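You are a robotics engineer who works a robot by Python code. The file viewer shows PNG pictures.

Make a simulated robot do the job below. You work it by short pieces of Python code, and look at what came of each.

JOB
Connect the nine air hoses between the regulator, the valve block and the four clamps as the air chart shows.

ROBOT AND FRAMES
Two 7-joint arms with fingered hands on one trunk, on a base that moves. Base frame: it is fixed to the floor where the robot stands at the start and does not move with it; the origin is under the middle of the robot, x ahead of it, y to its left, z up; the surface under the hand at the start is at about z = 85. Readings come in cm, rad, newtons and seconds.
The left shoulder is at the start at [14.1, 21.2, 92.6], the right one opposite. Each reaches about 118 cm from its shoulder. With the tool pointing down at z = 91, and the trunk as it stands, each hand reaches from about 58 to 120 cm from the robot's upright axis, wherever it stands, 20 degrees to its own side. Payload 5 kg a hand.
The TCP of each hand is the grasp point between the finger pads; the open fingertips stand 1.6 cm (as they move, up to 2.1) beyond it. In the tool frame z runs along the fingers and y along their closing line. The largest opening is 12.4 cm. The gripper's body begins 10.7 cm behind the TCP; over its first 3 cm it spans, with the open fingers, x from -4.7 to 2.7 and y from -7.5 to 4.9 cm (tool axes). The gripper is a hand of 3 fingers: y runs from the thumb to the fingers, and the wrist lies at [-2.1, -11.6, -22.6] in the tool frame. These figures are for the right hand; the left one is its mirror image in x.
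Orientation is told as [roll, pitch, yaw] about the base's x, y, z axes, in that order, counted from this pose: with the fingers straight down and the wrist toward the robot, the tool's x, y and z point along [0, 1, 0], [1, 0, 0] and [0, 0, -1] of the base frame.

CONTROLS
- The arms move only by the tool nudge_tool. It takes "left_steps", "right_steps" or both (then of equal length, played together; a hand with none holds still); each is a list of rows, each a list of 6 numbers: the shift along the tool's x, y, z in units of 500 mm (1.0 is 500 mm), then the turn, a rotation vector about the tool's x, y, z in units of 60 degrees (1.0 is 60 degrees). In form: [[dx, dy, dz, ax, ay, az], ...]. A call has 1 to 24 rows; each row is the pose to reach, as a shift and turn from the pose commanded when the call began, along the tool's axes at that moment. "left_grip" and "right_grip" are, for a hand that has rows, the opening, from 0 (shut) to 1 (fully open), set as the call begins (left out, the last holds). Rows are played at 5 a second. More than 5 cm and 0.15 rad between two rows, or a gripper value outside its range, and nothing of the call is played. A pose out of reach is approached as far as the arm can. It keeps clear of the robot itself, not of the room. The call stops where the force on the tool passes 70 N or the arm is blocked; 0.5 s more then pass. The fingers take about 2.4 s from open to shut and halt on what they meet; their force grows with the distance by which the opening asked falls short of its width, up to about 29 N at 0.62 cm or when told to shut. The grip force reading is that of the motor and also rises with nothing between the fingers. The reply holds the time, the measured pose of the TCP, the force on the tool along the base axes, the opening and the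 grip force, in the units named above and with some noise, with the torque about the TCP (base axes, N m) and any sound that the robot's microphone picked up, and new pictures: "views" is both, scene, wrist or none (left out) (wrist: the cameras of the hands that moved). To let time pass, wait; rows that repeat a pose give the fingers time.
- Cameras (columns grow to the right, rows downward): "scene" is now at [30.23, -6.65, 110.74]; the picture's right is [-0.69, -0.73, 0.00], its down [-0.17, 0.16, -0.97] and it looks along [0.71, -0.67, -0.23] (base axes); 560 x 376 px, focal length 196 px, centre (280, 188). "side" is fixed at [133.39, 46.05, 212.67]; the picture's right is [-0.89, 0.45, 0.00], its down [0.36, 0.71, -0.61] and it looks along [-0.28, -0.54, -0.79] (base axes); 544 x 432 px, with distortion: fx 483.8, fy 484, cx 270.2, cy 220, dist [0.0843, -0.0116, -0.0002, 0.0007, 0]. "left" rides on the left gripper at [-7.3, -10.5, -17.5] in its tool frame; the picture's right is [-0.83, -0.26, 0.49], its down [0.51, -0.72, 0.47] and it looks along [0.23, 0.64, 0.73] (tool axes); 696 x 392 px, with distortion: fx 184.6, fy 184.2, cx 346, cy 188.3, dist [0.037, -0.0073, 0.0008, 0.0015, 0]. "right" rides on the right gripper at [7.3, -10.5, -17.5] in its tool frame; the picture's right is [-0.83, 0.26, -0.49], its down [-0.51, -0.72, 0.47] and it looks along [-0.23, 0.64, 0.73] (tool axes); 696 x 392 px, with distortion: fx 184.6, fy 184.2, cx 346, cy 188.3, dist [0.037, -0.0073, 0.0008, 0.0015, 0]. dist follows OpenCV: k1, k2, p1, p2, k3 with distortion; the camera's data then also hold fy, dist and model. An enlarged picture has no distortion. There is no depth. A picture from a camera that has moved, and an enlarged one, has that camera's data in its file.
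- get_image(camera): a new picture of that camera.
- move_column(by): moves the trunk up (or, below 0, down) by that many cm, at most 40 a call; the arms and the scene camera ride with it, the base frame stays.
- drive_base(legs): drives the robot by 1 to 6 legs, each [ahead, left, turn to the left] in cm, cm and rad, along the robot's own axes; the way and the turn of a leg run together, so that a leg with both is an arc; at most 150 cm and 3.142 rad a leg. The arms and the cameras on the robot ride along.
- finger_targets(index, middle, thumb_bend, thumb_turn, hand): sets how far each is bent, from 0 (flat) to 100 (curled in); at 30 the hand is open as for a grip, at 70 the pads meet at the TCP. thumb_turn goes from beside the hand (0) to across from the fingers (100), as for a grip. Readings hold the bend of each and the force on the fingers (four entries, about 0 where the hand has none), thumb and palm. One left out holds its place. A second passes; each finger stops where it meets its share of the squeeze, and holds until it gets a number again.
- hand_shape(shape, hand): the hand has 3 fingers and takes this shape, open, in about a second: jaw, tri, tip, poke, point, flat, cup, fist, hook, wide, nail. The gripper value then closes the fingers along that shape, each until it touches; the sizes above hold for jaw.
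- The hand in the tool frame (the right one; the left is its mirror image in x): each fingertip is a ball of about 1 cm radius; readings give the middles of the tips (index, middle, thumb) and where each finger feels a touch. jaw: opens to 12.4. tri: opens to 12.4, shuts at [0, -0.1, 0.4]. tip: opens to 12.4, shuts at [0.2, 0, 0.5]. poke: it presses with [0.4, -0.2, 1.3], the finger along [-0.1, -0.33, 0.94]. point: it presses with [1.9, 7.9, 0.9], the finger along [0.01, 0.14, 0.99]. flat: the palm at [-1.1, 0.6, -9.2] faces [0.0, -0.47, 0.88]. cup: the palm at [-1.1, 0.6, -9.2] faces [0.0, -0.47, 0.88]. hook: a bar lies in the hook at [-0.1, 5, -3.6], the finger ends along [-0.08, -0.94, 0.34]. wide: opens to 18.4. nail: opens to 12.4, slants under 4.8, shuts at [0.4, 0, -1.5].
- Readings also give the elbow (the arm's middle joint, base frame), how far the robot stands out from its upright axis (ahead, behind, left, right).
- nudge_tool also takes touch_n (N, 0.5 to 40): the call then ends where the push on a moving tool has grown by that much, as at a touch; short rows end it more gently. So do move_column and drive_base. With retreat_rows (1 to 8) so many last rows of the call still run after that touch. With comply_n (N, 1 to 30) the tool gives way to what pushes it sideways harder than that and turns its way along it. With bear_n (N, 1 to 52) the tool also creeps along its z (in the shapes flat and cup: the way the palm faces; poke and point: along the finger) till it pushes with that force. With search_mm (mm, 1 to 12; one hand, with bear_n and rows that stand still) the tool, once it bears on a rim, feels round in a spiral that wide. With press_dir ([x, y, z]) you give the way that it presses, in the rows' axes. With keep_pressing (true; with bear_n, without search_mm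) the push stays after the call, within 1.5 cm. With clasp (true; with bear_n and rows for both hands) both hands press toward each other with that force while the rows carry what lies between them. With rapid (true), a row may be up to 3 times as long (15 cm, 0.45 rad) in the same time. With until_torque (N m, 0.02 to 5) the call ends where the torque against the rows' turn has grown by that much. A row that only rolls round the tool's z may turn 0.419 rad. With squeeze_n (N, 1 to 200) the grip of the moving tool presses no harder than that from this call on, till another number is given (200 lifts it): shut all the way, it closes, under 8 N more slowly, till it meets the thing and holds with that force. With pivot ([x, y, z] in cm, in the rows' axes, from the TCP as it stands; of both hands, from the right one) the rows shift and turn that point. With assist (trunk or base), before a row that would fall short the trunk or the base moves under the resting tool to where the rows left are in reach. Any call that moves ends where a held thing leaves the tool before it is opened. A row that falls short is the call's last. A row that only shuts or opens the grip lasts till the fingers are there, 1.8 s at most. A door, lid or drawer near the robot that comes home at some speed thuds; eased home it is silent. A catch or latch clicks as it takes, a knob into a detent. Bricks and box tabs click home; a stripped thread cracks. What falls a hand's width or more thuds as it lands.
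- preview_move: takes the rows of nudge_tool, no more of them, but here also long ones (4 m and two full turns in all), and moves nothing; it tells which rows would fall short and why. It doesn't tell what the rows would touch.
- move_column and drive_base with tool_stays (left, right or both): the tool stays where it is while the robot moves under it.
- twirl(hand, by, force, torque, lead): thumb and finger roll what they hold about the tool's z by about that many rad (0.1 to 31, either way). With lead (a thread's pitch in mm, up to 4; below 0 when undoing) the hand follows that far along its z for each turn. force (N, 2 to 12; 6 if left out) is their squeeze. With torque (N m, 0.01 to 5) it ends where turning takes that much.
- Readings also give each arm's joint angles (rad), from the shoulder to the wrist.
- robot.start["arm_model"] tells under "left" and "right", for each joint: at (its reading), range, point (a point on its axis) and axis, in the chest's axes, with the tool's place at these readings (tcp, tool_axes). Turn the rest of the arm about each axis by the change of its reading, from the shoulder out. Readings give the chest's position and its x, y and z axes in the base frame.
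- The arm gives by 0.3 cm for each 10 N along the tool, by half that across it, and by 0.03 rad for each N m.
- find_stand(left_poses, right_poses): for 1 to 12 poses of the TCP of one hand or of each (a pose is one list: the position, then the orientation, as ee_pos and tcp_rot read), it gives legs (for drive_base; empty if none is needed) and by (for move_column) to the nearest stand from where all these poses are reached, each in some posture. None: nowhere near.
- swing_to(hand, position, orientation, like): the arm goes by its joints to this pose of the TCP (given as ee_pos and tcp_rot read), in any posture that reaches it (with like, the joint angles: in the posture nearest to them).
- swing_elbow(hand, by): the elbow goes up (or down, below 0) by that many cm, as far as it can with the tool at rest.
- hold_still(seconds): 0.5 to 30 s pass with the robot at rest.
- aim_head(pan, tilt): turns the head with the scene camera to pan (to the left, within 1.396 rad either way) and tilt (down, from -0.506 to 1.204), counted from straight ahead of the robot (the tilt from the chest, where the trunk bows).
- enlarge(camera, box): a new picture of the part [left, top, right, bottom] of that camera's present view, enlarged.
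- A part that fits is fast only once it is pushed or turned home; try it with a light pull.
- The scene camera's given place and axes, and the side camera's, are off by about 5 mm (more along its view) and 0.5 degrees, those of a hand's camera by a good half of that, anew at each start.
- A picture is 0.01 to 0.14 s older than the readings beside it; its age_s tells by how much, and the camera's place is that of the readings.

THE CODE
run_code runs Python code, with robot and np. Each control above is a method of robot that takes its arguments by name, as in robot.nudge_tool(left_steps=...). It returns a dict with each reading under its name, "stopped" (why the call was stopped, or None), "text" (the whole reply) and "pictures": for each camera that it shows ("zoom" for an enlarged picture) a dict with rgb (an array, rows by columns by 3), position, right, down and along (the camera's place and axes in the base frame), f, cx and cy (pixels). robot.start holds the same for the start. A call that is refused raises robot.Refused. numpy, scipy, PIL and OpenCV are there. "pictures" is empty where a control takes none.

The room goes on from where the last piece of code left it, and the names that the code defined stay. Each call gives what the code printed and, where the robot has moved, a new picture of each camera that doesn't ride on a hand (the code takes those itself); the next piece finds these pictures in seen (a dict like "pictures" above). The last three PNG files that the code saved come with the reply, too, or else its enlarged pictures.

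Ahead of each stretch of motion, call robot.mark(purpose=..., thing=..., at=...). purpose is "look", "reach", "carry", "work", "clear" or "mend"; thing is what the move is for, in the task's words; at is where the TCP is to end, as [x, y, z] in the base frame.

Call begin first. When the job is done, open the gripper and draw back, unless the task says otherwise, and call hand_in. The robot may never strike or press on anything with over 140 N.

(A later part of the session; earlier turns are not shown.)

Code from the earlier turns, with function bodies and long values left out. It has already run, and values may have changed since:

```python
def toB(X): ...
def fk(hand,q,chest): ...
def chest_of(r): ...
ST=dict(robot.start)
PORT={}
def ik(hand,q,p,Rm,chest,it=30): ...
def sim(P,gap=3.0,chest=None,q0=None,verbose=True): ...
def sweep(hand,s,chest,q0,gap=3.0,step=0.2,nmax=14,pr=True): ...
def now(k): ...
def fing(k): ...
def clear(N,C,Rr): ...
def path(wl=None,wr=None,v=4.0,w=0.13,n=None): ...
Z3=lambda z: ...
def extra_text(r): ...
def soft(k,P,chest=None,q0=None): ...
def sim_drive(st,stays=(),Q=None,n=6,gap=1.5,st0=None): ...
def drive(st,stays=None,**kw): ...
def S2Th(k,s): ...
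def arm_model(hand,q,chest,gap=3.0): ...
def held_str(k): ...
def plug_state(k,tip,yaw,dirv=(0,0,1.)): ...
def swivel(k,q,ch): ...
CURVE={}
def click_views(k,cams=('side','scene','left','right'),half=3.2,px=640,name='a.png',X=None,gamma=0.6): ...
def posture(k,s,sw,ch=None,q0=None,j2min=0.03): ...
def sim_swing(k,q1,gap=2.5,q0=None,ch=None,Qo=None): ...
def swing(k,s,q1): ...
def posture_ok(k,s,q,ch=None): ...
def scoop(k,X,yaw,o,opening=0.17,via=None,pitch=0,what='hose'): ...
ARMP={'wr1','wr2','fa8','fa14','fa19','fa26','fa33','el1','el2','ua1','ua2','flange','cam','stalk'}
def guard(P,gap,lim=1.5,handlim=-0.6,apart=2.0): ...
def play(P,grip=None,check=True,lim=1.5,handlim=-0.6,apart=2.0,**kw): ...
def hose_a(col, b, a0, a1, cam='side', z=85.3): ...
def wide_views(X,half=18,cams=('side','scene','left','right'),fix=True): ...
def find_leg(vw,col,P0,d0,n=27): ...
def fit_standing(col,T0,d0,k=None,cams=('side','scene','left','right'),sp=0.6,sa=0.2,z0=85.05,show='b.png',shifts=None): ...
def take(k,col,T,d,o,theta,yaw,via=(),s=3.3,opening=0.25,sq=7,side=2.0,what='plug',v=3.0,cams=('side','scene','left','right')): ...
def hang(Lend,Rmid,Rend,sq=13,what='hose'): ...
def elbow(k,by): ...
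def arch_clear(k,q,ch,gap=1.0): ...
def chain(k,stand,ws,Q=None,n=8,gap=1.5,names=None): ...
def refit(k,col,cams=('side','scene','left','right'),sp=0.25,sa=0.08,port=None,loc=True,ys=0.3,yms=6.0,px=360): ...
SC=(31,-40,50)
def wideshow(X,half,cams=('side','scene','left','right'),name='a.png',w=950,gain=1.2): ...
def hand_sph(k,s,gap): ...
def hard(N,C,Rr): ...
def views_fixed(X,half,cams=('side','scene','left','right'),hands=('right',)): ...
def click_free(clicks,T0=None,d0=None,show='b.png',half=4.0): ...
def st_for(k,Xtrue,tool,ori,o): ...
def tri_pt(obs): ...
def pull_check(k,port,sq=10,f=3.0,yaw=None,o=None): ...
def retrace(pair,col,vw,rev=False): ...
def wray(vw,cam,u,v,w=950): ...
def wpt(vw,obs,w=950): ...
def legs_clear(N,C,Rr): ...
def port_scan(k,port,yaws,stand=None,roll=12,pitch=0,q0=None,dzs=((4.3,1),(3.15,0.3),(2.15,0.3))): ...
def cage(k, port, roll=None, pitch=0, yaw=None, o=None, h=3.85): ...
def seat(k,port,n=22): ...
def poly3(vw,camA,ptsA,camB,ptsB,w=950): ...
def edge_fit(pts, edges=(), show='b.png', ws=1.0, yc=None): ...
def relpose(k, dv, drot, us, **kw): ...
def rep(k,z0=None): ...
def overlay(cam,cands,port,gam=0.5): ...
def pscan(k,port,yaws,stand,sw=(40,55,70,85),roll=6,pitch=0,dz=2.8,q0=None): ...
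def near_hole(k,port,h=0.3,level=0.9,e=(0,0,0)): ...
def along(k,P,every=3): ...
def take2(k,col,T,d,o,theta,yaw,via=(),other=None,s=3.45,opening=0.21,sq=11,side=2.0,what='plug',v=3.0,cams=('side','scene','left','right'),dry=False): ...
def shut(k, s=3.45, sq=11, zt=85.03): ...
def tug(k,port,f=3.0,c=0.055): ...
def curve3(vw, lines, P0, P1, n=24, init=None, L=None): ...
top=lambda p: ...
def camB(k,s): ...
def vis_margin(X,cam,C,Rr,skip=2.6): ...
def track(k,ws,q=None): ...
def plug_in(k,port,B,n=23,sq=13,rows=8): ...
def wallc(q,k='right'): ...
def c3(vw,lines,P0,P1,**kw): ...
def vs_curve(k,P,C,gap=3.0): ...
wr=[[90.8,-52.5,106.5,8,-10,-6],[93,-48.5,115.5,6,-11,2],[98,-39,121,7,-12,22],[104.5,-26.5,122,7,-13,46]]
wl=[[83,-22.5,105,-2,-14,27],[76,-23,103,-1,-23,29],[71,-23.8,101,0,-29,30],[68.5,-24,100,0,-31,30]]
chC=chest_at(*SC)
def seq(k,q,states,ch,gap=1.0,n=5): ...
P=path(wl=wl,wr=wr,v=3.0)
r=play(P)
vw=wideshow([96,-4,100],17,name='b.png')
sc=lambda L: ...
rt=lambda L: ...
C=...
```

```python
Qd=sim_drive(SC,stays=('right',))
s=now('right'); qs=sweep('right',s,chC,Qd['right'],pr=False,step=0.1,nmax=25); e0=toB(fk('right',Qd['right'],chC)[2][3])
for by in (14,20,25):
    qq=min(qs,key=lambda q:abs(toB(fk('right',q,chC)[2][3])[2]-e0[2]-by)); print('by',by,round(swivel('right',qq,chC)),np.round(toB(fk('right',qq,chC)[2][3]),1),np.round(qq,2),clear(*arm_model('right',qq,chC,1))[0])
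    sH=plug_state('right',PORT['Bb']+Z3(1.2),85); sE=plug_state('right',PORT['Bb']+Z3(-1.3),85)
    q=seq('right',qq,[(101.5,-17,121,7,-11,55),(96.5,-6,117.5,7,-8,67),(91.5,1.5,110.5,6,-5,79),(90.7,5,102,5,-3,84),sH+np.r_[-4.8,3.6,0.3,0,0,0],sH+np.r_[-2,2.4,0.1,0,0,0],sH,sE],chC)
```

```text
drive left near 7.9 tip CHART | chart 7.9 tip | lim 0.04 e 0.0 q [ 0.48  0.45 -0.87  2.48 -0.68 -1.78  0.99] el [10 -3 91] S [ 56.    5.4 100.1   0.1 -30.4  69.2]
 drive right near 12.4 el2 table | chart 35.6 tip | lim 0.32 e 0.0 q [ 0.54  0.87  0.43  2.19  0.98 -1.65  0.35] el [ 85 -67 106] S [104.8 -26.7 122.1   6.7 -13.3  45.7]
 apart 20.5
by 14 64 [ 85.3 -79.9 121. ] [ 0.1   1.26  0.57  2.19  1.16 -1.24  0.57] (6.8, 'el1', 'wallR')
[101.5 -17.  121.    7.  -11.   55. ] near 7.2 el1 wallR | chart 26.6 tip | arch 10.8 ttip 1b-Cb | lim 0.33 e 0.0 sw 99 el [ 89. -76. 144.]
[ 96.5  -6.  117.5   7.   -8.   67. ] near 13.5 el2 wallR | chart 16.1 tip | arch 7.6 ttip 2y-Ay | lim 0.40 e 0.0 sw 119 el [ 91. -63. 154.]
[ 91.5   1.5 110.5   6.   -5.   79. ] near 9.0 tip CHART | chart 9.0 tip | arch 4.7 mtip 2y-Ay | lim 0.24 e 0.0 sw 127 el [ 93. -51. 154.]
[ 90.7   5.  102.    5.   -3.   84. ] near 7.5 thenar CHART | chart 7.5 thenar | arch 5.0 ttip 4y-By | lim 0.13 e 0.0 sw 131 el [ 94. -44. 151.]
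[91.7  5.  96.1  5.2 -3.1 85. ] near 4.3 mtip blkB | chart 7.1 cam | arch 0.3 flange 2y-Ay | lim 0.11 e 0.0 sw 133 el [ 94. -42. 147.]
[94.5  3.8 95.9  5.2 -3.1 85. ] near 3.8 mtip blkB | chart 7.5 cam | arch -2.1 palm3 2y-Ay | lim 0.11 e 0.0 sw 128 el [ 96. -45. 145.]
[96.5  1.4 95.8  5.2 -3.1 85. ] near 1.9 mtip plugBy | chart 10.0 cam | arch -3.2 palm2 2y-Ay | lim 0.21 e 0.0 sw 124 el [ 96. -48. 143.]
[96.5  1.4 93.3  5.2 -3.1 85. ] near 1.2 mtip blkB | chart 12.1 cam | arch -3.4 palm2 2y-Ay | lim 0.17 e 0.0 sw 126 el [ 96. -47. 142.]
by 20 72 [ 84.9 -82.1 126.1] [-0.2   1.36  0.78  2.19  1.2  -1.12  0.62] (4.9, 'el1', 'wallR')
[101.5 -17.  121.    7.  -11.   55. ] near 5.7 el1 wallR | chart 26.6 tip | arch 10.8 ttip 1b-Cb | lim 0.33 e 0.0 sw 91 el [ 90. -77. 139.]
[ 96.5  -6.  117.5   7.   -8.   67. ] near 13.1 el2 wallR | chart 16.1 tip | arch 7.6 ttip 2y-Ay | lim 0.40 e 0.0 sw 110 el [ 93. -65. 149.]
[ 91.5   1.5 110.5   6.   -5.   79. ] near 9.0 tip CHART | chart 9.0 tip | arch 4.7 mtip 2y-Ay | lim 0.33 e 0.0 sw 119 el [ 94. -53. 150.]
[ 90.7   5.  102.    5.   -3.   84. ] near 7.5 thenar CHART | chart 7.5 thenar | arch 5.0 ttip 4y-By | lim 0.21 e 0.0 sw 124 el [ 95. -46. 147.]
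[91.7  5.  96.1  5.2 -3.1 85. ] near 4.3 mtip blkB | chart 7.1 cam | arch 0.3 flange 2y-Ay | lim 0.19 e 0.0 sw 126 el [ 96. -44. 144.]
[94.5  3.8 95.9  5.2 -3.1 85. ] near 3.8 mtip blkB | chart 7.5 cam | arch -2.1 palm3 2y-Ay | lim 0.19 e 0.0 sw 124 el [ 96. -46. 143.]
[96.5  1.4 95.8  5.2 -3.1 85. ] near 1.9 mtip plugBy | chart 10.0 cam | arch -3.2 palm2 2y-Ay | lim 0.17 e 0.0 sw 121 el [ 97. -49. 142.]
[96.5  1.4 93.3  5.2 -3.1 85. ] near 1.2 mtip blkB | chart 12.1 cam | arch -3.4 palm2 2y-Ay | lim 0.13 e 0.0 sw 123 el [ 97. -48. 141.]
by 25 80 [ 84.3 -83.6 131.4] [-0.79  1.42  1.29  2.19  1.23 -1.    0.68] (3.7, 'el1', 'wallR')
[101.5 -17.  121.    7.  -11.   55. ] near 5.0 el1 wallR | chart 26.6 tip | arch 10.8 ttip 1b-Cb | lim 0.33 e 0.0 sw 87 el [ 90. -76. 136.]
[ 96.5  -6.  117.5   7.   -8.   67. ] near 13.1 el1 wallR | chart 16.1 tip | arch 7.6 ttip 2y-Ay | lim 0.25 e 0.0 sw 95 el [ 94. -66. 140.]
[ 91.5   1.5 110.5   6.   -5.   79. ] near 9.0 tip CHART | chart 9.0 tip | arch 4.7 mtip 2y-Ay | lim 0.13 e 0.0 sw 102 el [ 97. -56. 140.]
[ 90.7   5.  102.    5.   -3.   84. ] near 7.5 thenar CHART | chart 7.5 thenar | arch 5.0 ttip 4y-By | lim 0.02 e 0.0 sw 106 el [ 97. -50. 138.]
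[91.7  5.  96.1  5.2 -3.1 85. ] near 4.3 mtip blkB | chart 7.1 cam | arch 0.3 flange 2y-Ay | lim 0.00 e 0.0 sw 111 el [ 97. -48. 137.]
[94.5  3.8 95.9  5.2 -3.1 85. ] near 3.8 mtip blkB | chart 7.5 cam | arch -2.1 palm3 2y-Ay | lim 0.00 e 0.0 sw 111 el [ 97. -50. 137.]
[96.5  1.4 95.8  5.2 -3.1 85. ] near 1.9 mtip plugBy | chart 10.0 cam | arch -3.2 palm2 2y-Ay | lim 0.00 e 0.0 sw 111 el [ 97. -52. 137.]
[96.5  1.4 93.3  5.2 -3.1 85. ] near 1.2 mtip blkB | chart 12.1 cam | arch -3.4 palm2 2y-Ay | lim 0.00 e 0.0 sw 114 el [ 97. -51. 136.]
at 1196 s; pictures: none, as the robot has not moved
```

```python
for W1 in [(100,-12,122,7,-9,60),(98,-7,121,7,-7,66)]:
    print('====',W1)
    q1=seq('right',Qd['right'],[W1],chC,n=8)
    qs=sweep('right',np.array(W1,float),chC,q1,pr=False,step=0.06,nmax=45); e0=toB(fk('right',q1,chC)[2][3])
    for by in (15,19,23):
        qq=min(qs,key=lambda q:abs(toB(fk('right',q,chC)[2][3])[2]-e0[2]-by)); print('by',by,round(swivel('right',qq,chC)),np.round(toB(fk('right',qq,chC)[2][3]),1),np.round(qq,2),clear(*arm_model('right',qq,chC,1))[0])
        q=seq('right',qq,[(91.5,1.5,110.5,6,-5,79),sH+np.r_[-4.8,3.6,0.3,0,0,0],sH,sE],chC,n=8); print('   q',np.round(q,2))
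        N_,C_,R_=arm_model('right',q,chC,1); a_=np.array([n in ARMP for n in N_]); print('   forearm vs arches',min((round(float((np.linalg.norm(C_[a_][:,None]-C[None],axis=2).min(1)-R_[a_]-0.3).min()),1),key) for key,C in CURVE.items()))
```

```text
==== (100, -12, 122, 7, -9, 60)
[100. -12. 122.   7.  -9.  60.] near 8.8 el2 plugDb | chart 23.2 tip | arch 2.0 el2 3b-Db | lim 0.33 e 0.0 sw 38 el [ 90. -56. 109.]
by 15 67 [ 93.1 -67.9 124.2] [ 1.09  1.23 -0.48  2.06  1.23 -1.24  0.54] (18.9, 'el1', 'wallR')
[ 91.5   1.5 110.5   6.   -5.   79. ] near 9.0 tip CHART | chart 9.0 tip | arch 1.6 el2 3b-Db | lim 0.46 e 0.0 sw 61 el [ 93. -54. 116.]
[91.7  5.  96.1  5.2 -3.1 85. ] near 4.3 mtip blkB | chart 7.1 cam | arch -5.1 fa33 3b-Db | lim 0.60 e 0.0 sw 62 el [ 91. -52. 110.]
[96.5  1.4 95.8  5.2 -3.1 85. ] near 1.9 mtip plugBy | chart 7.7 cam | arch -5.1 fa33 3b-Db | lim 0.76 e 0.0 sw 64 el [ 92. -55. 112.]
[96.5  1.4 93.3  5.2 -3.1 85. ] near 1.2 mtip blkB | chart 12.1 cam | arch -5.0 fa33 3b-Db | lim 0.80 e 0.0 sw 65 el [ 91. -55. 111.]
   q [ 0.98  0.87 -0.76  1.7   1.18 -1.01 -0.03]
   forearm vs arches (-5.0, ('3b', 'Db'))
by 19 74 [ 93.1 -69.6 128.5] [ 1.29  1.31 -0.74  2.06  1.28 -1.14  0.58] (17.4, 'el1', 'wallR')
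[ 91.5   1.5 110.5   6.   -5.   79. ] near 9.0 tip CHART | chart 9.0 tip | arch 4.6 mtip 2y-Ay | lim 0.46 e 0.0 sw 69 el [ 95. -56. 120.]
[91.7  5.  96.1  5.2 -3.1 85. ] near 4.3 mtip blkB | chart 7.1 cam | arch -1.8 fa33 3b-Db | lim 0.60 e 0.0 sw 71 el [ 93. -53. 115.]
[96.5  1.4 95.8  5.2 -3.1 85. ] near 1.9 mtip plugBy | chart 7.7 cam | arch -3.1 palm2 2y-Ay | lim 0.76 e 0.0 sw 73 el [ 94. -56. 116.]
[96.5  1.4 93.3  5.2 -3.1 85. ] near 1.2 mtip blkB | chart 12.1 cam | arch -3.4 fa19 1b-Cb | lim 0.80 e 0.0 sw 73 el [ 93. -56. 115.]
   q [ 1.12  0.94 -0.97  1.7   1.25 -0.9   0.02]
   forearm vs arches (-3.4, ('1b', 'Cb'))
by 23 80 [ 93.  -70.6 132.3] [ 1.59  1.37 -1.09  2.06  1.31 -1.05  0.61] (16.6, 'el1', 'wallR')
[ 91.5   1.5 110.5   6.   -5.   79. ] near 9.0 tip CHART | chart 9.0 tip | arch 4.6 mtip 2y-Ay | lim 0.46 e 0.0 sw 80 el [ 96. -57. 127.]
[91.7  5.  96.1  5.2 -3.1 85. ] near 4.3 mtip blkB | chart 7.1 cam | arch 0.3 flange 2y-Ay | lim 0.60 e 0.0 sw 82 el [ 95. -53. 121.]
[96.5  1.4 95.8  5.2 -3.1 85. ] near 1.9 mtip plugBy | chart 7.7 cam | arch -3.1 palm2 2y-Ay | lim 0.76 e 0.0 sw 84 el [ 95. -56. 122.]
[96.5  1.4 93.3  5.2 -3.1 85. ] near 1.2 mtip blkB | chart 12.1 cam | arch -3.4 palm2 2y-Ay | lim 0.80 e 0.0 sw 85 el [ 95. -56. 121.]
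   q [ 1.34  1.   -1.29  1.7   1.33 -0.76  0.08]
   forearm vs arches (-2.1, ('2y', 'Ay'))
==== (98, -7, 121, 7, -7, 66)
[ 98.  -7. 121.   7.  -7.  66.] near 7.7 el2 plugDb | chart 19.2 tip | arch -0.9 el2 3b-Db | lim 0.34 e 0.0 sw 38 el [ 91. -52. 110.]
by 15 67 [ 94.7 -62.9 124.3] [ 1.26  1.14 -0.68  2.    1.26 -1.24  0.48] (19.2, 'tip', 'CHART')
[ 91.5   1.5 110.5   6.   -5.   79. ] near 9.0 tip CHART | chart 9.0 tip | arch 3.9 el2 3b-Db | lim 0.52 e 0.0 sw 66 el [ 94. -55. 118.]
[91.7  5.  96.1  5.2 -3.1 85. ] near 4.3 mtip blkB | chart 7.1 cam | arch -3.4 fa33 3b-Db | lim 0.60 e 0.0 sw 67 el [ 92. -52. 113.]
[96.5  1.4 95.8  5.2 -3.1 85. ] near 1.9 mtip plugBy | chart 7.7 cam | arch -3.2 fa33 3b-Db | lim 0.76 e 0.0 sw 69 el [ 93. -56. 114.]
[96.5  1.4 93.3  5.2 -3.1 85. ] near 1.2 mtip blkB | chart 12.1 cam | arch -4.0 fa19 3y-Dy | lim 0.80 e 0.0 sw 70 el [ 92. -56. 113.]
   q [ 1.06  0.91 -0.88  1.7   1.22 -0.95 -0.  ]
   forearm vs arches (-4.0, ('3y', 'Dy'))
by 19 75 [ 95.  -64.5 128.8] [ 1.46  1.21 -0.94  2.    1.31 -1.14  0.52] (19.2, 'tip', 'CHART')
[ 91.5   1.5 110.5   6.   -5.   79. ] near 9.0 tip CHART | chart 9.0 tip | arch 5.0 mtip 2y-Ay | lim 0.52 e 0.0 sw 75 el [ 96. -56. 124.]
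[91.7  5.  96.1  5.2 -3.1 85. ] near 4.3 mtip blkB | chart 7.1 cam | arch 0.3 flange 2y-Ay | lim 0.60 e 0.0 sw 77 el [ 94. -53. 118.]
[96.5  1.4 95.8  5.2 -3.1 85. ] near 1.9 mtip plugBy | chart 7.7 cam | arch -3.1 palm2 2y-Ay | lim 0.76 e 0.0 sw 79 el [ 95. -56. 119.]
[96.5  1.4 93.3  5.2 -3.1 85. ] near 1.2 mtip blkB | chart 12.1 cam | arch -3.4 palm2 2y-Ay | lim 0.80 e 0.0 sw 79 el [ 94. -56. 118.]
   q [ 1.23  0.97 -1.12  1.7   1.29 -0.83  0.05]
   forearm vs arches (-2.3, ('1b', 'Cb'))
by 23 81 [ 94.9 -65.6 132.9] [ 1.72  1.26 -1.25  2.    1.36 -1.04  0.54] (19.2, 'tip', 'CHART')
[ 91.5   1.5 110.5   6.   -5.   79. ] near 9.0 tip CHART | chart 9.0 tip | arch 5.0 mtip 2y-Ay | lim 0.52 e 0.0 sw 84 el [ 97. -57. 129.]
[91.7  5.  96.1  5.2 -3.1 85. ] near 4.3 mtip blkB | chart 7.1 cam | arch 0.3 flange 2y-Ay | lim 0.60 e 0.0 sw 87 el [ 96. -52. 124.]
[96.5  1.4 95.8  5.2 -3.1 85. ] near 1.9 mtip plugBy | chart 7.7 cam | arch -3.1 palm2 2y-Ay | lim 0.76 e 0.0 sw 88 el [ 96. -56. 124.]
[96.5  1.4 93.3  5.2 -3.1 85. ] near 1.2 mtip blkB | chart 12.1 cam | arch -3.4 palm2 2y-Ay | lim 0.80 e 0.0 sw 89 el [ 96. -55. 123.]
   q [ 1.44  1.01 -1.42  1.7   1.37 -0.7   0.09]
   forearm vs arches (-2.1, ('2y', 'Ay'))
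at 1196 s; pictures: none, as the robot has not moved
```

```python
def arm_arch(q,ch,k='right'):
    N_,C_,R_=arm_model(k,q,ch,1); out={}
    for key,C in CURVE.items():
        D=np.linalg.norm(C_[:,None]-C[None],axis=2).min(1)-R_-0.3
        j=np.argmin(D)
        if D[j]<0.5: out['-'.join(key)]=(round(float(D[j]),1),N_[j])
    return out
for yaw in (55,65,75,85):
    sE=plug_state('right',PORT['Bb']+Z3(-1.3),yaw); q0,e=ik('right',q,*S2Th('right',sE),chC,60)
    qs=sweep('right',sE,chC,q0,pr=False,step=0.08,nmax=30)
    for sw in (60,75,90,105):
        qq=min(qs,key=lambda q:abs(swivel('right',q,chC)-sw)); c=clear(*arm_model('right',qq,chC,1))
        print(yaw,round(swivel('right',qq,chC)),np.round(toB(fk('right',qq,chC)[2][3])),'chart',c[1],arm_arch(qq,chC))
```

```text
55 61 [ 89. -55. 108.] chart (4.9, 'cam') {'2y-Ay': (-2.0, 'flange'), '2b-Ab': (-0.1, 'palm1'), '3y-Dy': (-0.8, 'fa19'), '4y-By': (0.1, 'tMCP'), '1b-Cb': (-0.5, 'fa19'), '3b-Db': (-3.5, 'fa33')}
55 75 [ 93. -56. 115.] chart (4.9, 'cam') {'2y-Ay': (-2.0, 'flange'), '2b-Ab': (-0.1, 'palm1'), '3y-Dy': (-1.0, 'fa19'), '4y-By': (0.1, 'tMCP'), '1b-Cb': (-0.7, 'fa19'), '3b-Db': (-1.5, 'fa33')}
55 90 [ 96. -55. 124.] chart (4.9, 'cam') {'2y-Ay': (-2.0, 'flange'), '2b-Ab': (-0.1, 'palm1'), '4y-By': (0.1, 'tMCP')}
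55 105 [ 97. -52. 132.] chart (4.9, 'cam') {'2y-Ay': (-2.0, 'flange'), '2b-Ab': (-0.1, 'palm1'), '4y-By': (0.1, 'tMCP')}
65 60 [ 89. -55. 108.] chart (7.3, 'cam') {'2y-Ay': (-3.1, 'flange'), '2b-Ab': (-0.3, 'palm1'), '3y-Dy': (-2.1, 'fa19'), '1b-Cb': (-1.8, 'fa19'), '3b-Db': (-4.0, 'fa33')}
65 75 [ 93. -56. 115.] chart (7.3, 'cam') {'2y-Ay': (-3.1, 'flange'), '2b-Ab': (-0.3, 'palm1'), '3y-Dy': (-2.0, 'fa19'), '1b-Cb': (-1.8, 'fa19'), '3b-Db': (-1.3, 'fa33')}
65 90 [ 96. -56. 124.] chart (7.3, 'cam') {'2y-Ay': (-3.1, 'flange'), '2b-Ab': (-0.3, 'palm1')}
65 104 [ 97. -53. 132.] chart (7.3, 'cam') {'2y-Ay': (-3.1, 'flange'), '2b-Ab': (-0.3, 'palm1')}
75 61 [ 90. -55. 109.] chart (9.8, 'cam') {'IN-OUT': (0.3, 'palm2'), '2y-Ay': (-3.2, 'flange'), '2b-Ab': (-0.4, 'palm1'), '3y-Dy': (-3.6, 'fa19'), '1b-Cb': (-3.3, 'fa19'), '3b-Db': (-5.0, 'fa33')}
75 75 [ 93. -56. 116.] chart (9.8, 'cam') {'IN-OUT': (0.3, 'palm2'), '2y-Ay': (-3.2, 'flange'), '2b-Ab': (-0.4, 'palm1'), '3y-Dy': (-2.6, 'fa19'), '1b-Cb': (-2.5, 'fa19'), '3b-Db': (-0.7, 'fa19')}
75 89 [ 96. -56. 123.] chart (9.8, 'cam') {'IN-OUT': (0.3, 'palm2'), '2y-Ay': (-3.2, 'flange'), '2b-Ab': (-0.4, 'palm1'), '3y-Dy': (0.2, 'fa19'), '1b-Cb': (0.1, 'fa14')}
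75 106 [ 97. -53. 132.] chart (9.8, 'cam') {'IN-OUT': (0.3, 'palm2'), '2y-Ay': (-3.2, 'flange'), '2b-Ab': (-0.4, 'palm1')}
85 61 [ 90. -55. 109.] chart (12.1, 'cam') {'1y-Cy': (0.2, 'fa19'), 'IN-OUT': (-0.5, 'palm3'), '2y-Ay': (-2.3, 'palm3'), '2b-Ab': (-0.9, 'flange'), '3y-Dy': (-4.7, 'fa19'), '1b-Cb': (-4.4, 'fa19'), '3b-Db': (-5.7, 'fa33')}
85 75 [ 93. -56. 116.] chart (12.1, 'cam') {'IN-OUT': (-0.5, 'palm3'), '2y-Ay': (-2.3, 'palm3'), '2b-Ab': (-0.9, 'flange'), '3y-Dy': (-3.1, 'fa19'), '1b-Cb': (-3.1, 'fa19'), '3b-Db': (-0.5, 'fa33')}
85 91 [ 96. -55. 124.] chart (12.1, 'cam') {'IN-OUT': (-0.5, 'palm3'), '2y-Ay': (-2.3, 'palm3'), '2b-Ab': (-0.9, 'flange'), '3y-Dy': (0.5, 'fa19'), '1b-Cb': (0.1, 'fa14')}
85 106 [ 97. -53. 132.] chart (12.1, 'cam') {'IN-OUT': (-0.5, 'palm3'), '2y-Ay': (-2.3, 'palm3'), '2b-Ab': (-0.9, 'flange')}
at 1196 s; pictures: none, as the robot has not moved
```

```python
robot.mark(purpose='carry',thing='last blue plug to clamp B',at=S2Th('right',sH)[0].tolist())
r=drive(SC,stays='right'); fing('right'); print(np.round(ST['right_joint angles'],2),toB(ST['right_elbow']))
P=path(wr=[[100,-12,122.3,7,-9,60]],v=3.0); Q=sim(P,gap=1); print(arm_arch(Q['right'],chest_of(ST)),swivel('right',Q['right'],chest_of(ST)))
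```

```text
t 1202.5 stopped None base [17.35, -46.89, 0.571] chest [18.83, -46.58, 134.56] bow 15.5
  left tcpB [ 56.15   4.69 100.26] F [-0.6, -0.8, -0.4] gap 1.65 grip 0.1 elbowB [10.   -3.31 91.26] q [ 0.47  0.45 -0.87  2.48 -0.68 -1.77  0.99]
  right tcpB [104.55 -28.12 122.37] F [0.4, 0.3, 0.0] gap 0.2 grip 9.8 elbowB [ 84.66 -66.01 105.27] q [ 0.56  0.84  0.45  2.19  0.97 -1.69  0.33]
  > stops so far: 1
stand [ 30.34 -39.74  49.78]
right S [104.77 -27.84 122.03   6.88 -13.12  45.31] gap 0.2 grip 9.8 tips [1.21, 0.9, 0.44] [-0.12, -1.31, 0.28] ff 7.9 9.0 touch [[0.65, 0.61, 0.35], [-0.7, 0.56, 0.68], [0.01, -0.56, 0.4]] F [0.4, 0.3, 0.0]
[ 0.56  0.84  0.45  2.19  0.97 -1.69  0.32] [ 84.66 -66.01 105.27]
 sim right N 7 | near 8.3 el2 plugDb 6 | chart 23.3 tip 6 | ikerr 0.00 lim 0.32 q [ 0.91  0.78 -0.02  2.05  1.   -1.68  0.33] elbow [ 89.71 -55.42 108.89]
 arms apart 30.3 wr1 ua2 6
{} 35.660909042878195
at 1202 s; pictures: scene, side
```

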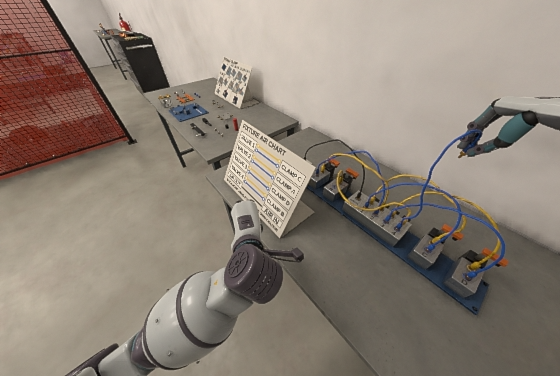

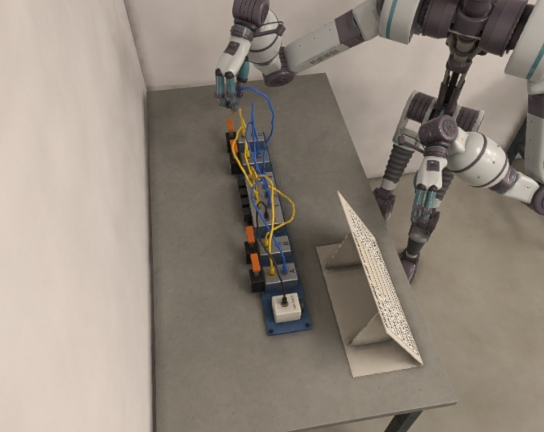

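```python
r=play(P); print(extra_text(r)); fing('right'); print(np.round(ST['right_joint angles'],2),toB(ST['right_elbow']))
elbow('right',25); fing('right')
ch=chest_of(ST); q=np.array(ST['right_joint angles'])
sH=plug_state('right',PORT['Bb']+Z3(1.2),78); sE=plug_state('right',PORT['Bb']+Z3(-1.3),78)
q=seq('right',q,[(95.5,-4,117.5,7,-7,71),(91.8,2.2,110,6,-5,80),(91,5,102,5,-3,84),sH+np.r_[-4.8,3.6,0.3,0,0,6],sH+np.r_[-2,2.4,0.1,0,0,3],sH,sE],ch); print(arm_arch(q,ch))
vw=wideshow([97,-12,108],22)
```

```text
stops so far: 1
right S [ 99.73 -11.87 122.22   7.1   -8.82  59.86] gap 0.2 grip 9.9 tips [1.21, 0.9, 0.44] [-0.12, -1.31, 0.28] ff 7.9 9.1 touch [[0.66, 0.62, 0.43], [-0.78, 0.66, 0.77], [0.05, -0.53, 0.39]] F [0.8, 0.0, -0.8]
[ 0.91  0.78 -0.02  2.05  1.   -1.68  0.33] [ 89.55 -55.12 108.81]
elbow  [ 1.66  1.35 -1.18  2.05  1.31 -1.03  0.61] [ 92.76 -70.58 133.22] sw 81
right S [ 99.86 -11.73 122.21   6.93  -8.94  59.92] gap 0.27 grip 10.1 tips [1.21, 0.9, 0.44] [-0.12, -1.31, 0.28] ff 7.9 8.8 touch [[0.54, 0.56, 0.38], [-0.62, 0.58, 0.64], [0.0, -0.42, 0.42]] F [0.3, -0.6, -0.5]
[ 95.5  -4.  117.5   7.   -7.   71. ] near 14.7 tip CHART | chart 14.7 tip | arch 7.7 mtip 2y-Ay | lim 0.47 e 0.0 sw 81 el [ 95. -63. 131.]
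[ 91.8   2.2 110.    6.   -5.   80. ] near 9.3 tip CHART | chart 9.3 tip | arch 4.8 mtip 2y-Ay | lim 0.55 e 0.0 sw 82 el [ 96. -56. 128.]
[ 91.   5. 102.   5.  -3.  84.] near 7.8 thenar CHART | chart 7.8 thenar | arch 4.8 ttip 4y-By | lim 0.63 e 0.0 sw 83 el [ 96. -53. 125.]
[91.7  5.  96.1  5.2 -3.1 84. ] near 4.3 mtip blkB | chart 6.8 cam | arch 0.4 flange 2y-Ay | lim 0.72 e 0.0 sw 85 el [ 95. -52. 123.]
[94.5  3.8 95.9  5.2 -3.1 81. ] near 3.8 mtip blkB | chart 7.2 cam | arch -1.8 palm3 2y-Ay | lim 0.77 e 0.0 sw 85 el [ 96. -54. 123.]
[96.5  1.4 95.8  5.2 -3.1 78. ] near 1.8 mtip plugBy | chart 9.0 cam | arch -3.3 palm3 2y-Ay | lim 0.77 e 0.0 sw 86 el [ 95. -56. 123.]
[96.5  1.4 93.3  5.2 -3.1 78. ] near 1.2 mtip blkB | chart 10.5 cam | arch -3.9 palm3 2y-Ay | lim 0.77 e 0.0 sw 87 el [ 95. -56. 122.]
{'IN-OUT': (0.1, 'palm3'), '2y-Ay': (-2.9, 'flange'), '2b-Ab': (-0.4, 'palm1'), '3y-Dy': (-0.3, 'fa19'), '1b-Cb': (-0.4, 'fa14')}
['side', 'scene', 'right']
at 1208 s; pictures: scene, side, a.png
```

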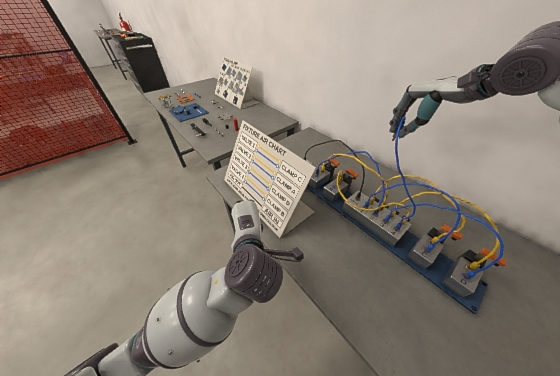

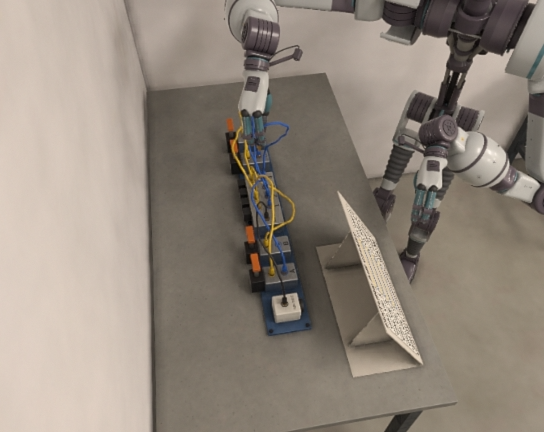

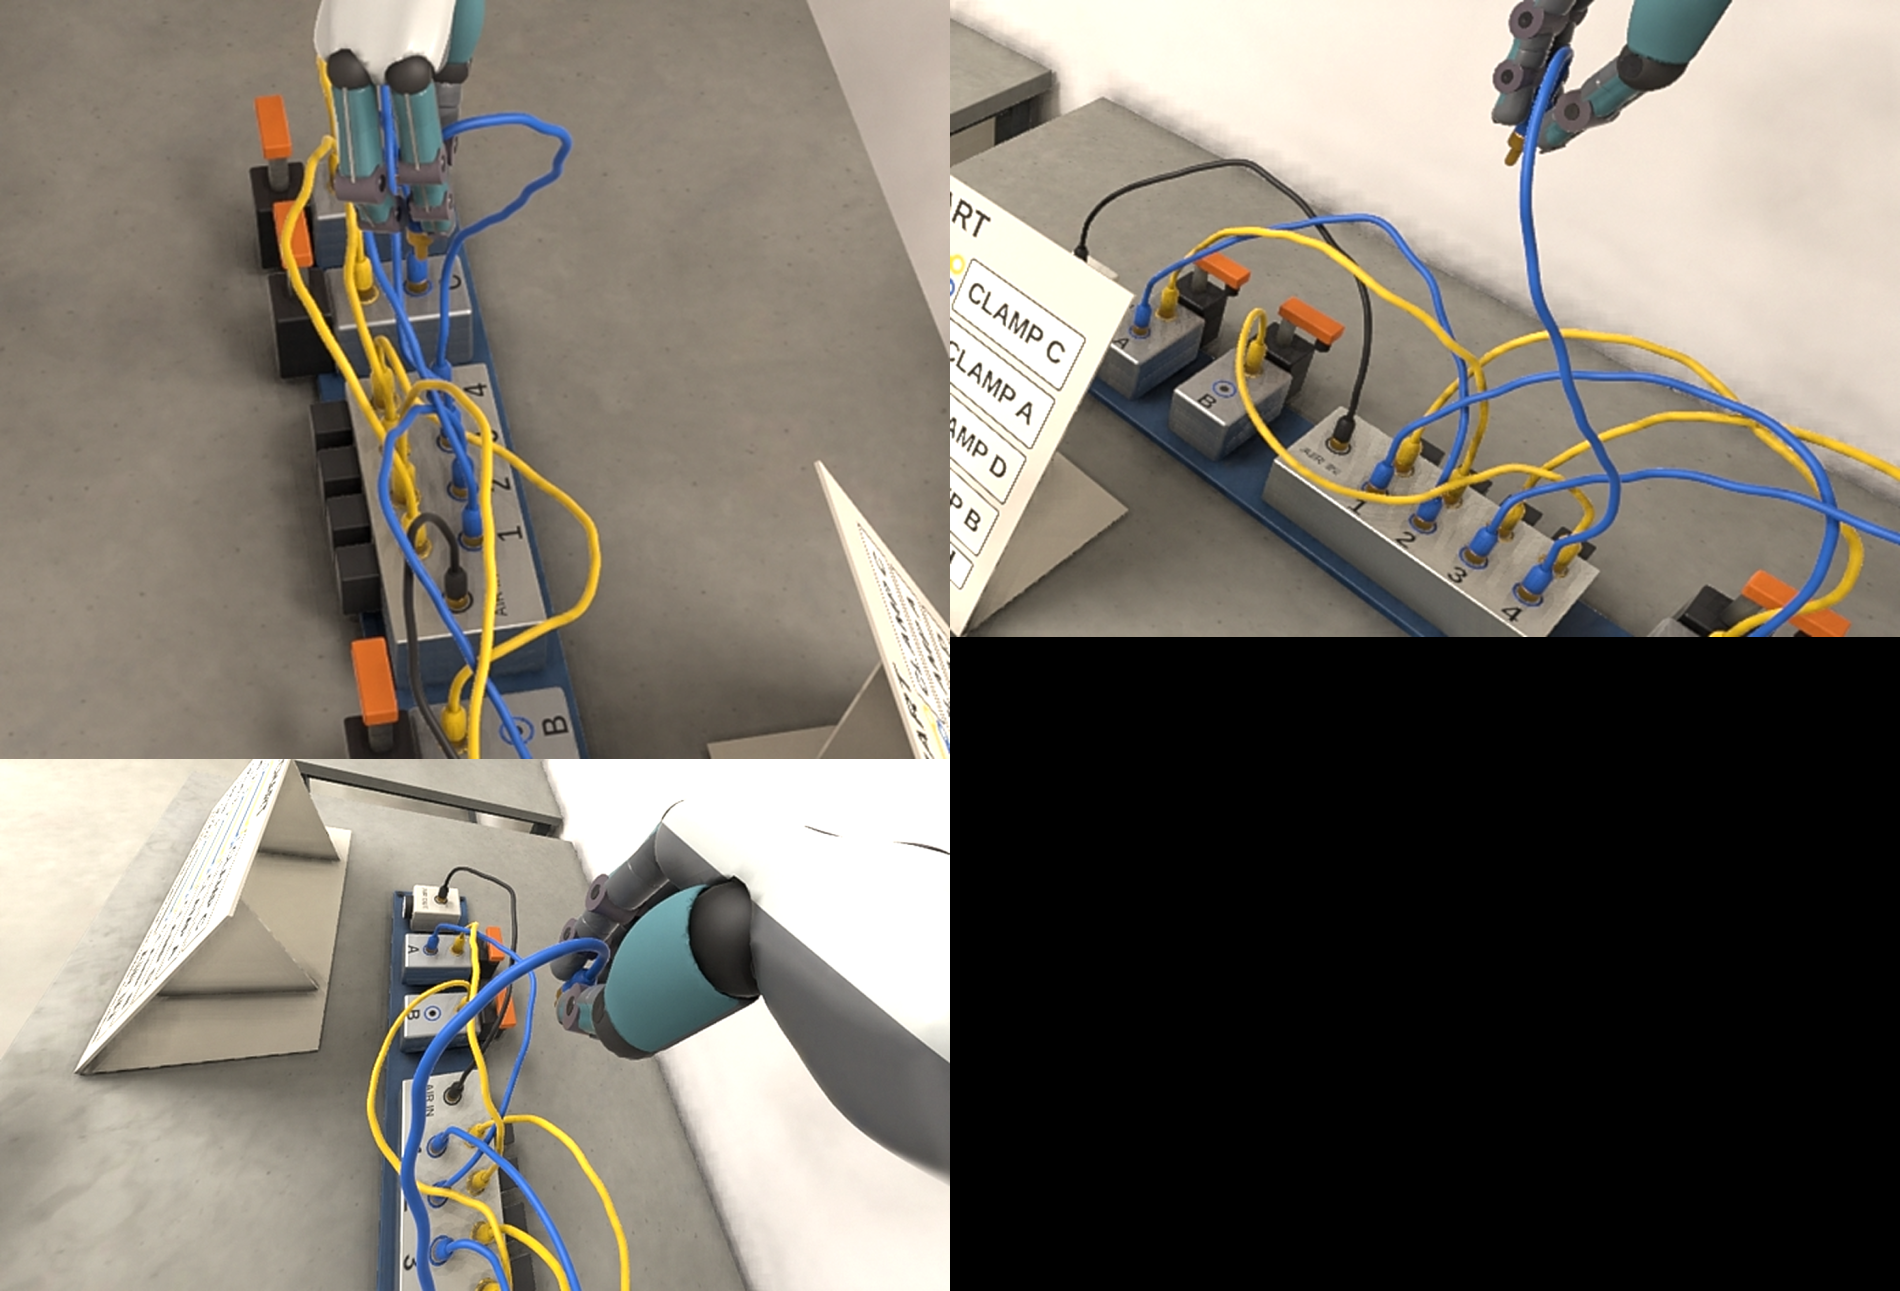

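```python
wr=[[95.3,-6,116,7,-7,70],[92,0,108.5,6,-5,79],[91.3,3.2,101.5,5,-3,83],[91.6,4.2,96.4,5.2,-3.1,84]]
P=path(wr=wr,v=2.6); Q=sim(P,gap=1); soft('right',P)
r=play(P); print(extra_text(r)); fing('right'); print(toB(ST['right_elbow']))
vw=wideshow([95,-8,100],20,name='b.png')
click_views('right',cams=('side','scene','left','right'))
```

```text
sim right N 14 | near 4.4 mtip blkB 13 | chart 7.6 cam 13 | ikerr 0.00 lim 0.46 q [ 1.43  0.95 -1.37  1.77  1.23 -0.79  0.28] elbow [ 95.55 -53.29 122.93]
 arms apart 25.6 cam cam 12
  arches right 0.6 flange 2y-Ay 13
stops so far: 1
right S [91.78  4.08 96.32  5.16 -2.98 83.69] gap 0.25 grip 10.0 tips [1.33, 0.93, 0.46] [-0.12, -1.31, 0.28] ff 6.1 9.2 touch [[0.55, 0.62, 0.38], [-0.7, 0.57, 0.61], [0.02, -0.32, 0.42]] F [0.2, -0.3, -0.7]
[ 95.85 -53.39 123.89]
['side', 'scene']
right ports [] shift [0. 0. 0.] | vs cmd [ 0.16 -0.22  0.12]
left ports [] shift [0. 0. 0.] | vs cmd [ 0.19 -0.15 -0.18]
scene ports ['Bb'] shift [-0.23  0.43 -0.  ]
['side', 'scene', 'left', 'right']
at 1211 s; pictures: scene, side, b.png, a.png
```

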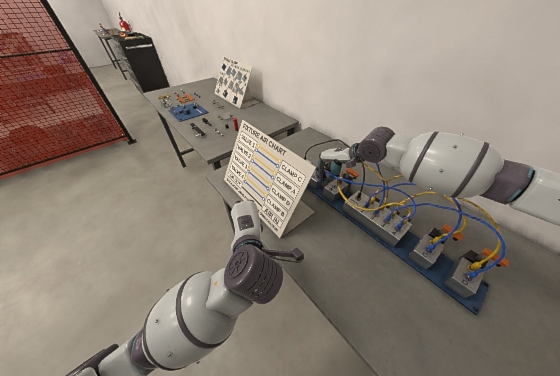

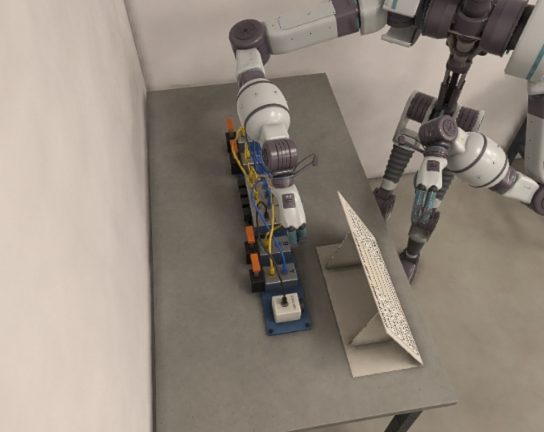

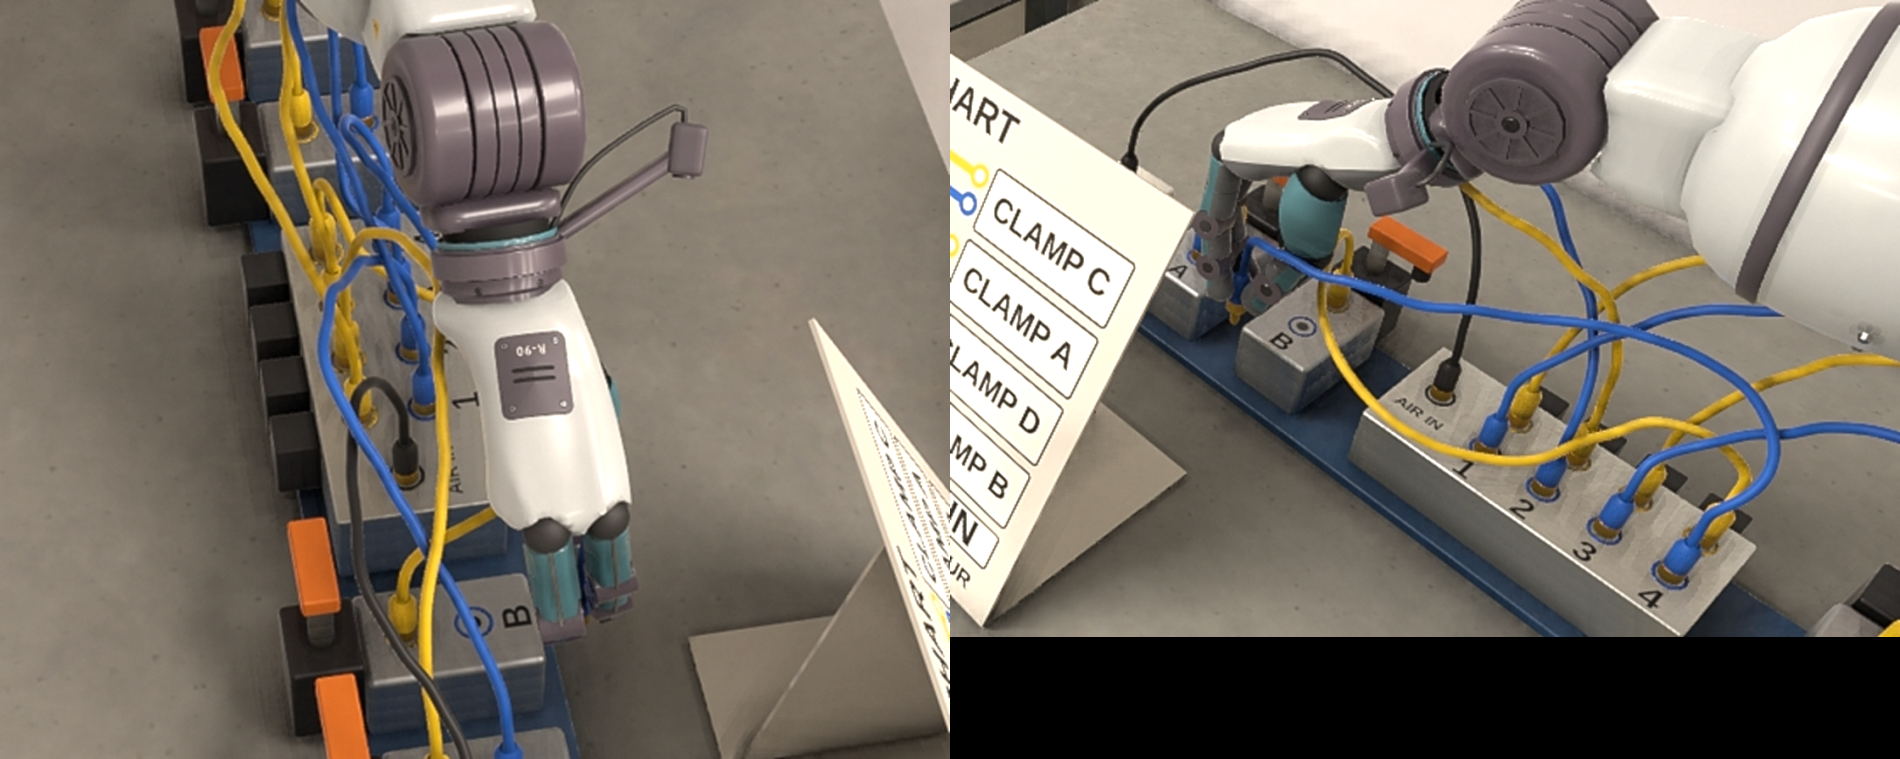

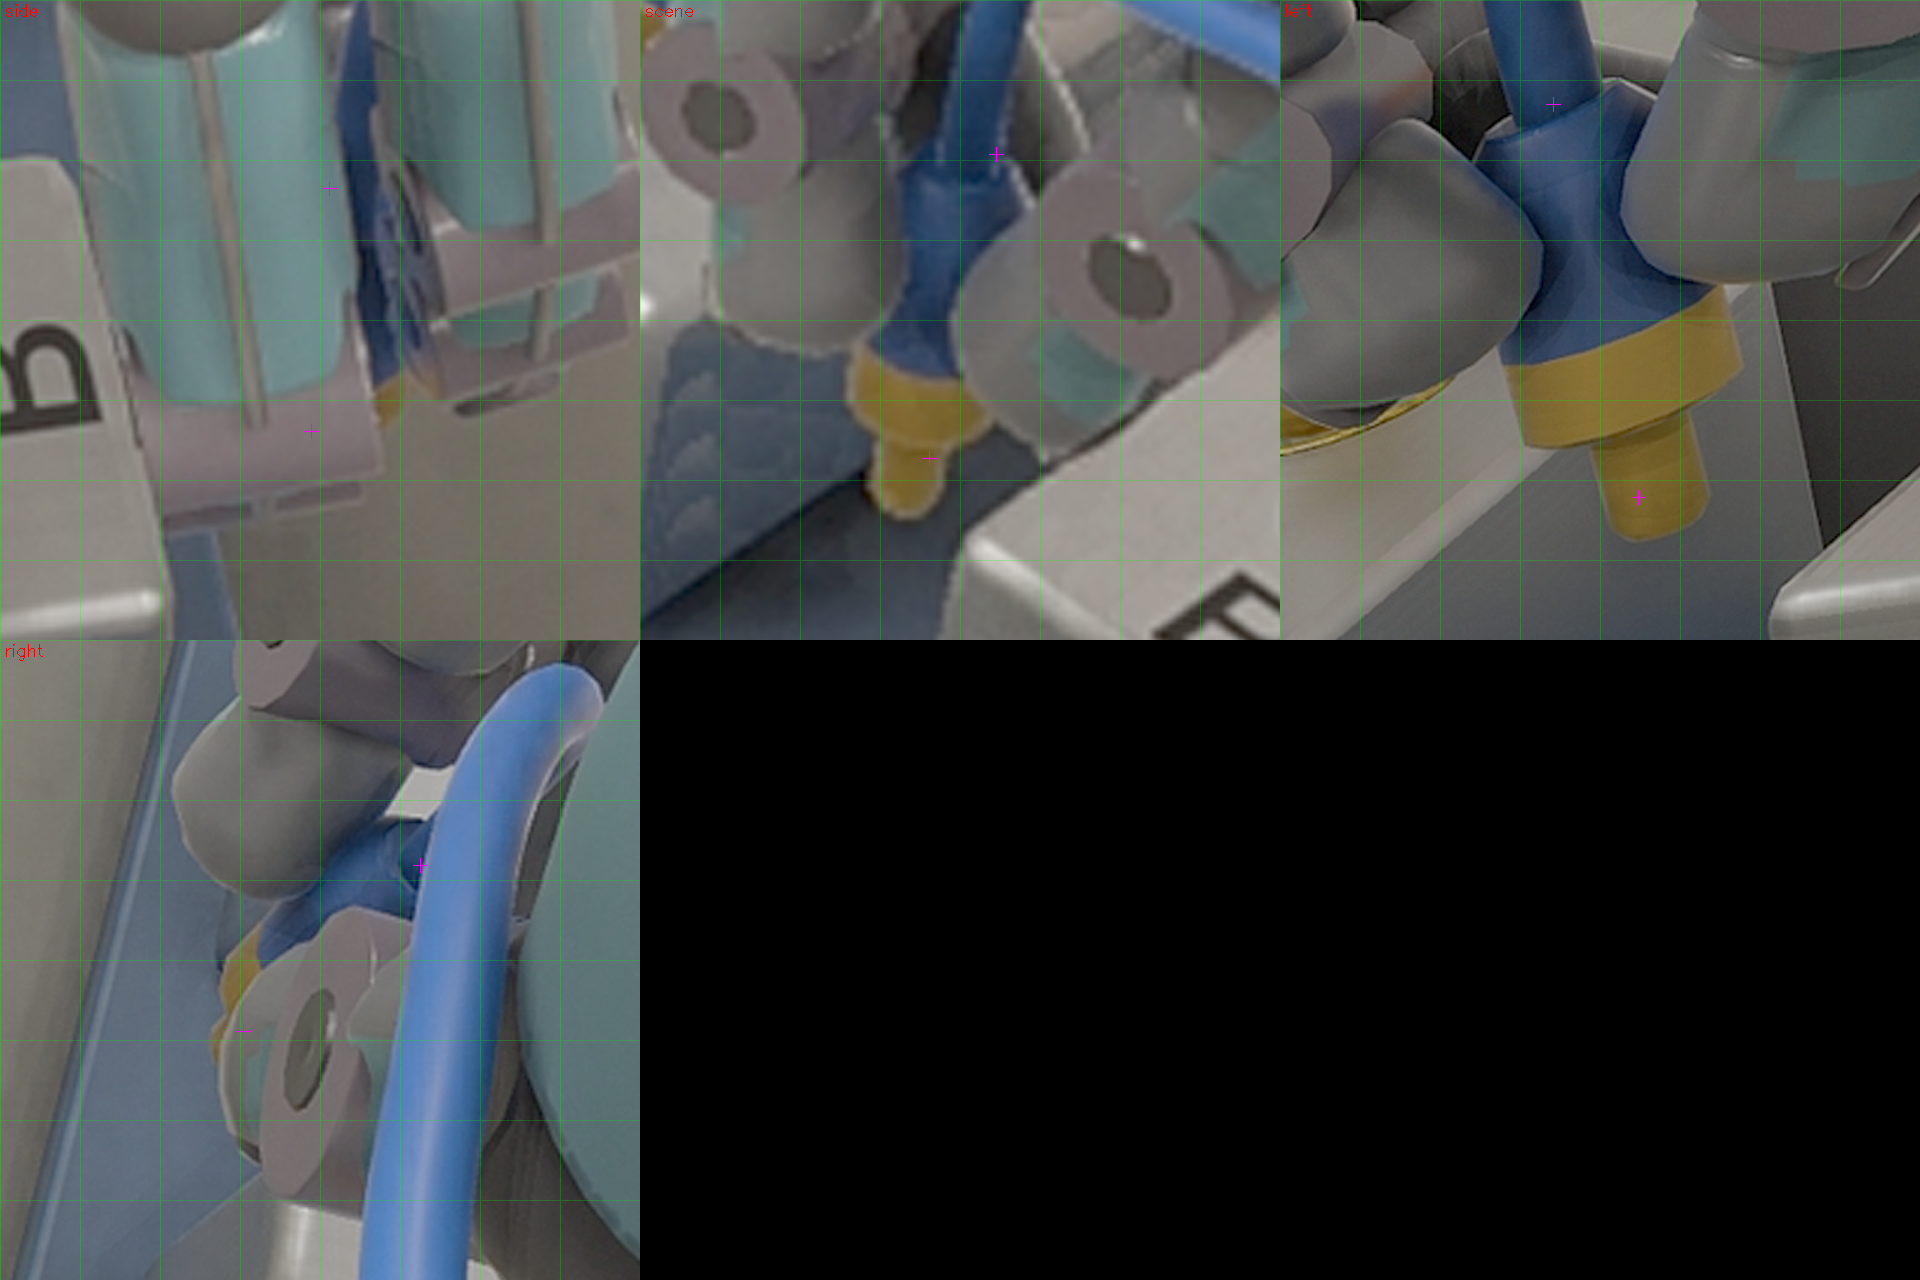

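```python
off=np.r_[0.45,-0.3,0,0,0,0]
sH=plug_state('right',PORT['Bb']+Z3(1.25),78)+off
robot.mark(purpose='carry',thing='last blue plug to clamp B',at=S2Th('right',sH)[0].tolist())
P=path(wr=[sH+np.r_[-2.1,2.0,0.1,0,0,3],sH],v=1.5); Q=sim(P,gap=1)
r=play(P,touch_n=9); print(extra_text(r)); fing('right')
vw=wideshow([96,-4,100],16,name='b.png')
click_views('right',cams=('side','scene','left'),X=PORT['Bb']+Z3(2.4))
```

```text
sim right N 6 | near 1.4 mtip plugBy 5 | chart 7.7 cam 0 | ikerr 0.00 lim 0.75 q [ 1.47  1.02 -1.41  1.74  1.24 -0.75  0.31] elbow [ 95.53 -56.3  124.21]
 arms apart 26.2 cam cam 0
stops so far: 1
right S [96.95  0.97 96.1   5.1  -2.98 77.91] gap 0.25 grip 9.8 tips [1.33, 0.93, 0.46] [-0.12, -1.31, 0.28] ff 6.2 9.3 touch [[0.6, 0.57, 0.44], [-0.76, 0.59, 0.59], [-0.04, -0.35, 0.4]] F [-1.4, -0.3, -1.1]
['side', 'scene', 'right']
right ports ['Bb'] shift [-0.18  0.07 -0.03] | vs cmd [-0.33  0.05  0.18]
left ports [] shift [0. 0. 0.] | vs cmd [ 0.18 -0.17 -0.2 ]
scene ports ['Bb'] shift [-0.23  0.43 -0.01]
['side', 'scene', 'left']
at 1214 s; pictures: scene, side, b.png, a.png
```

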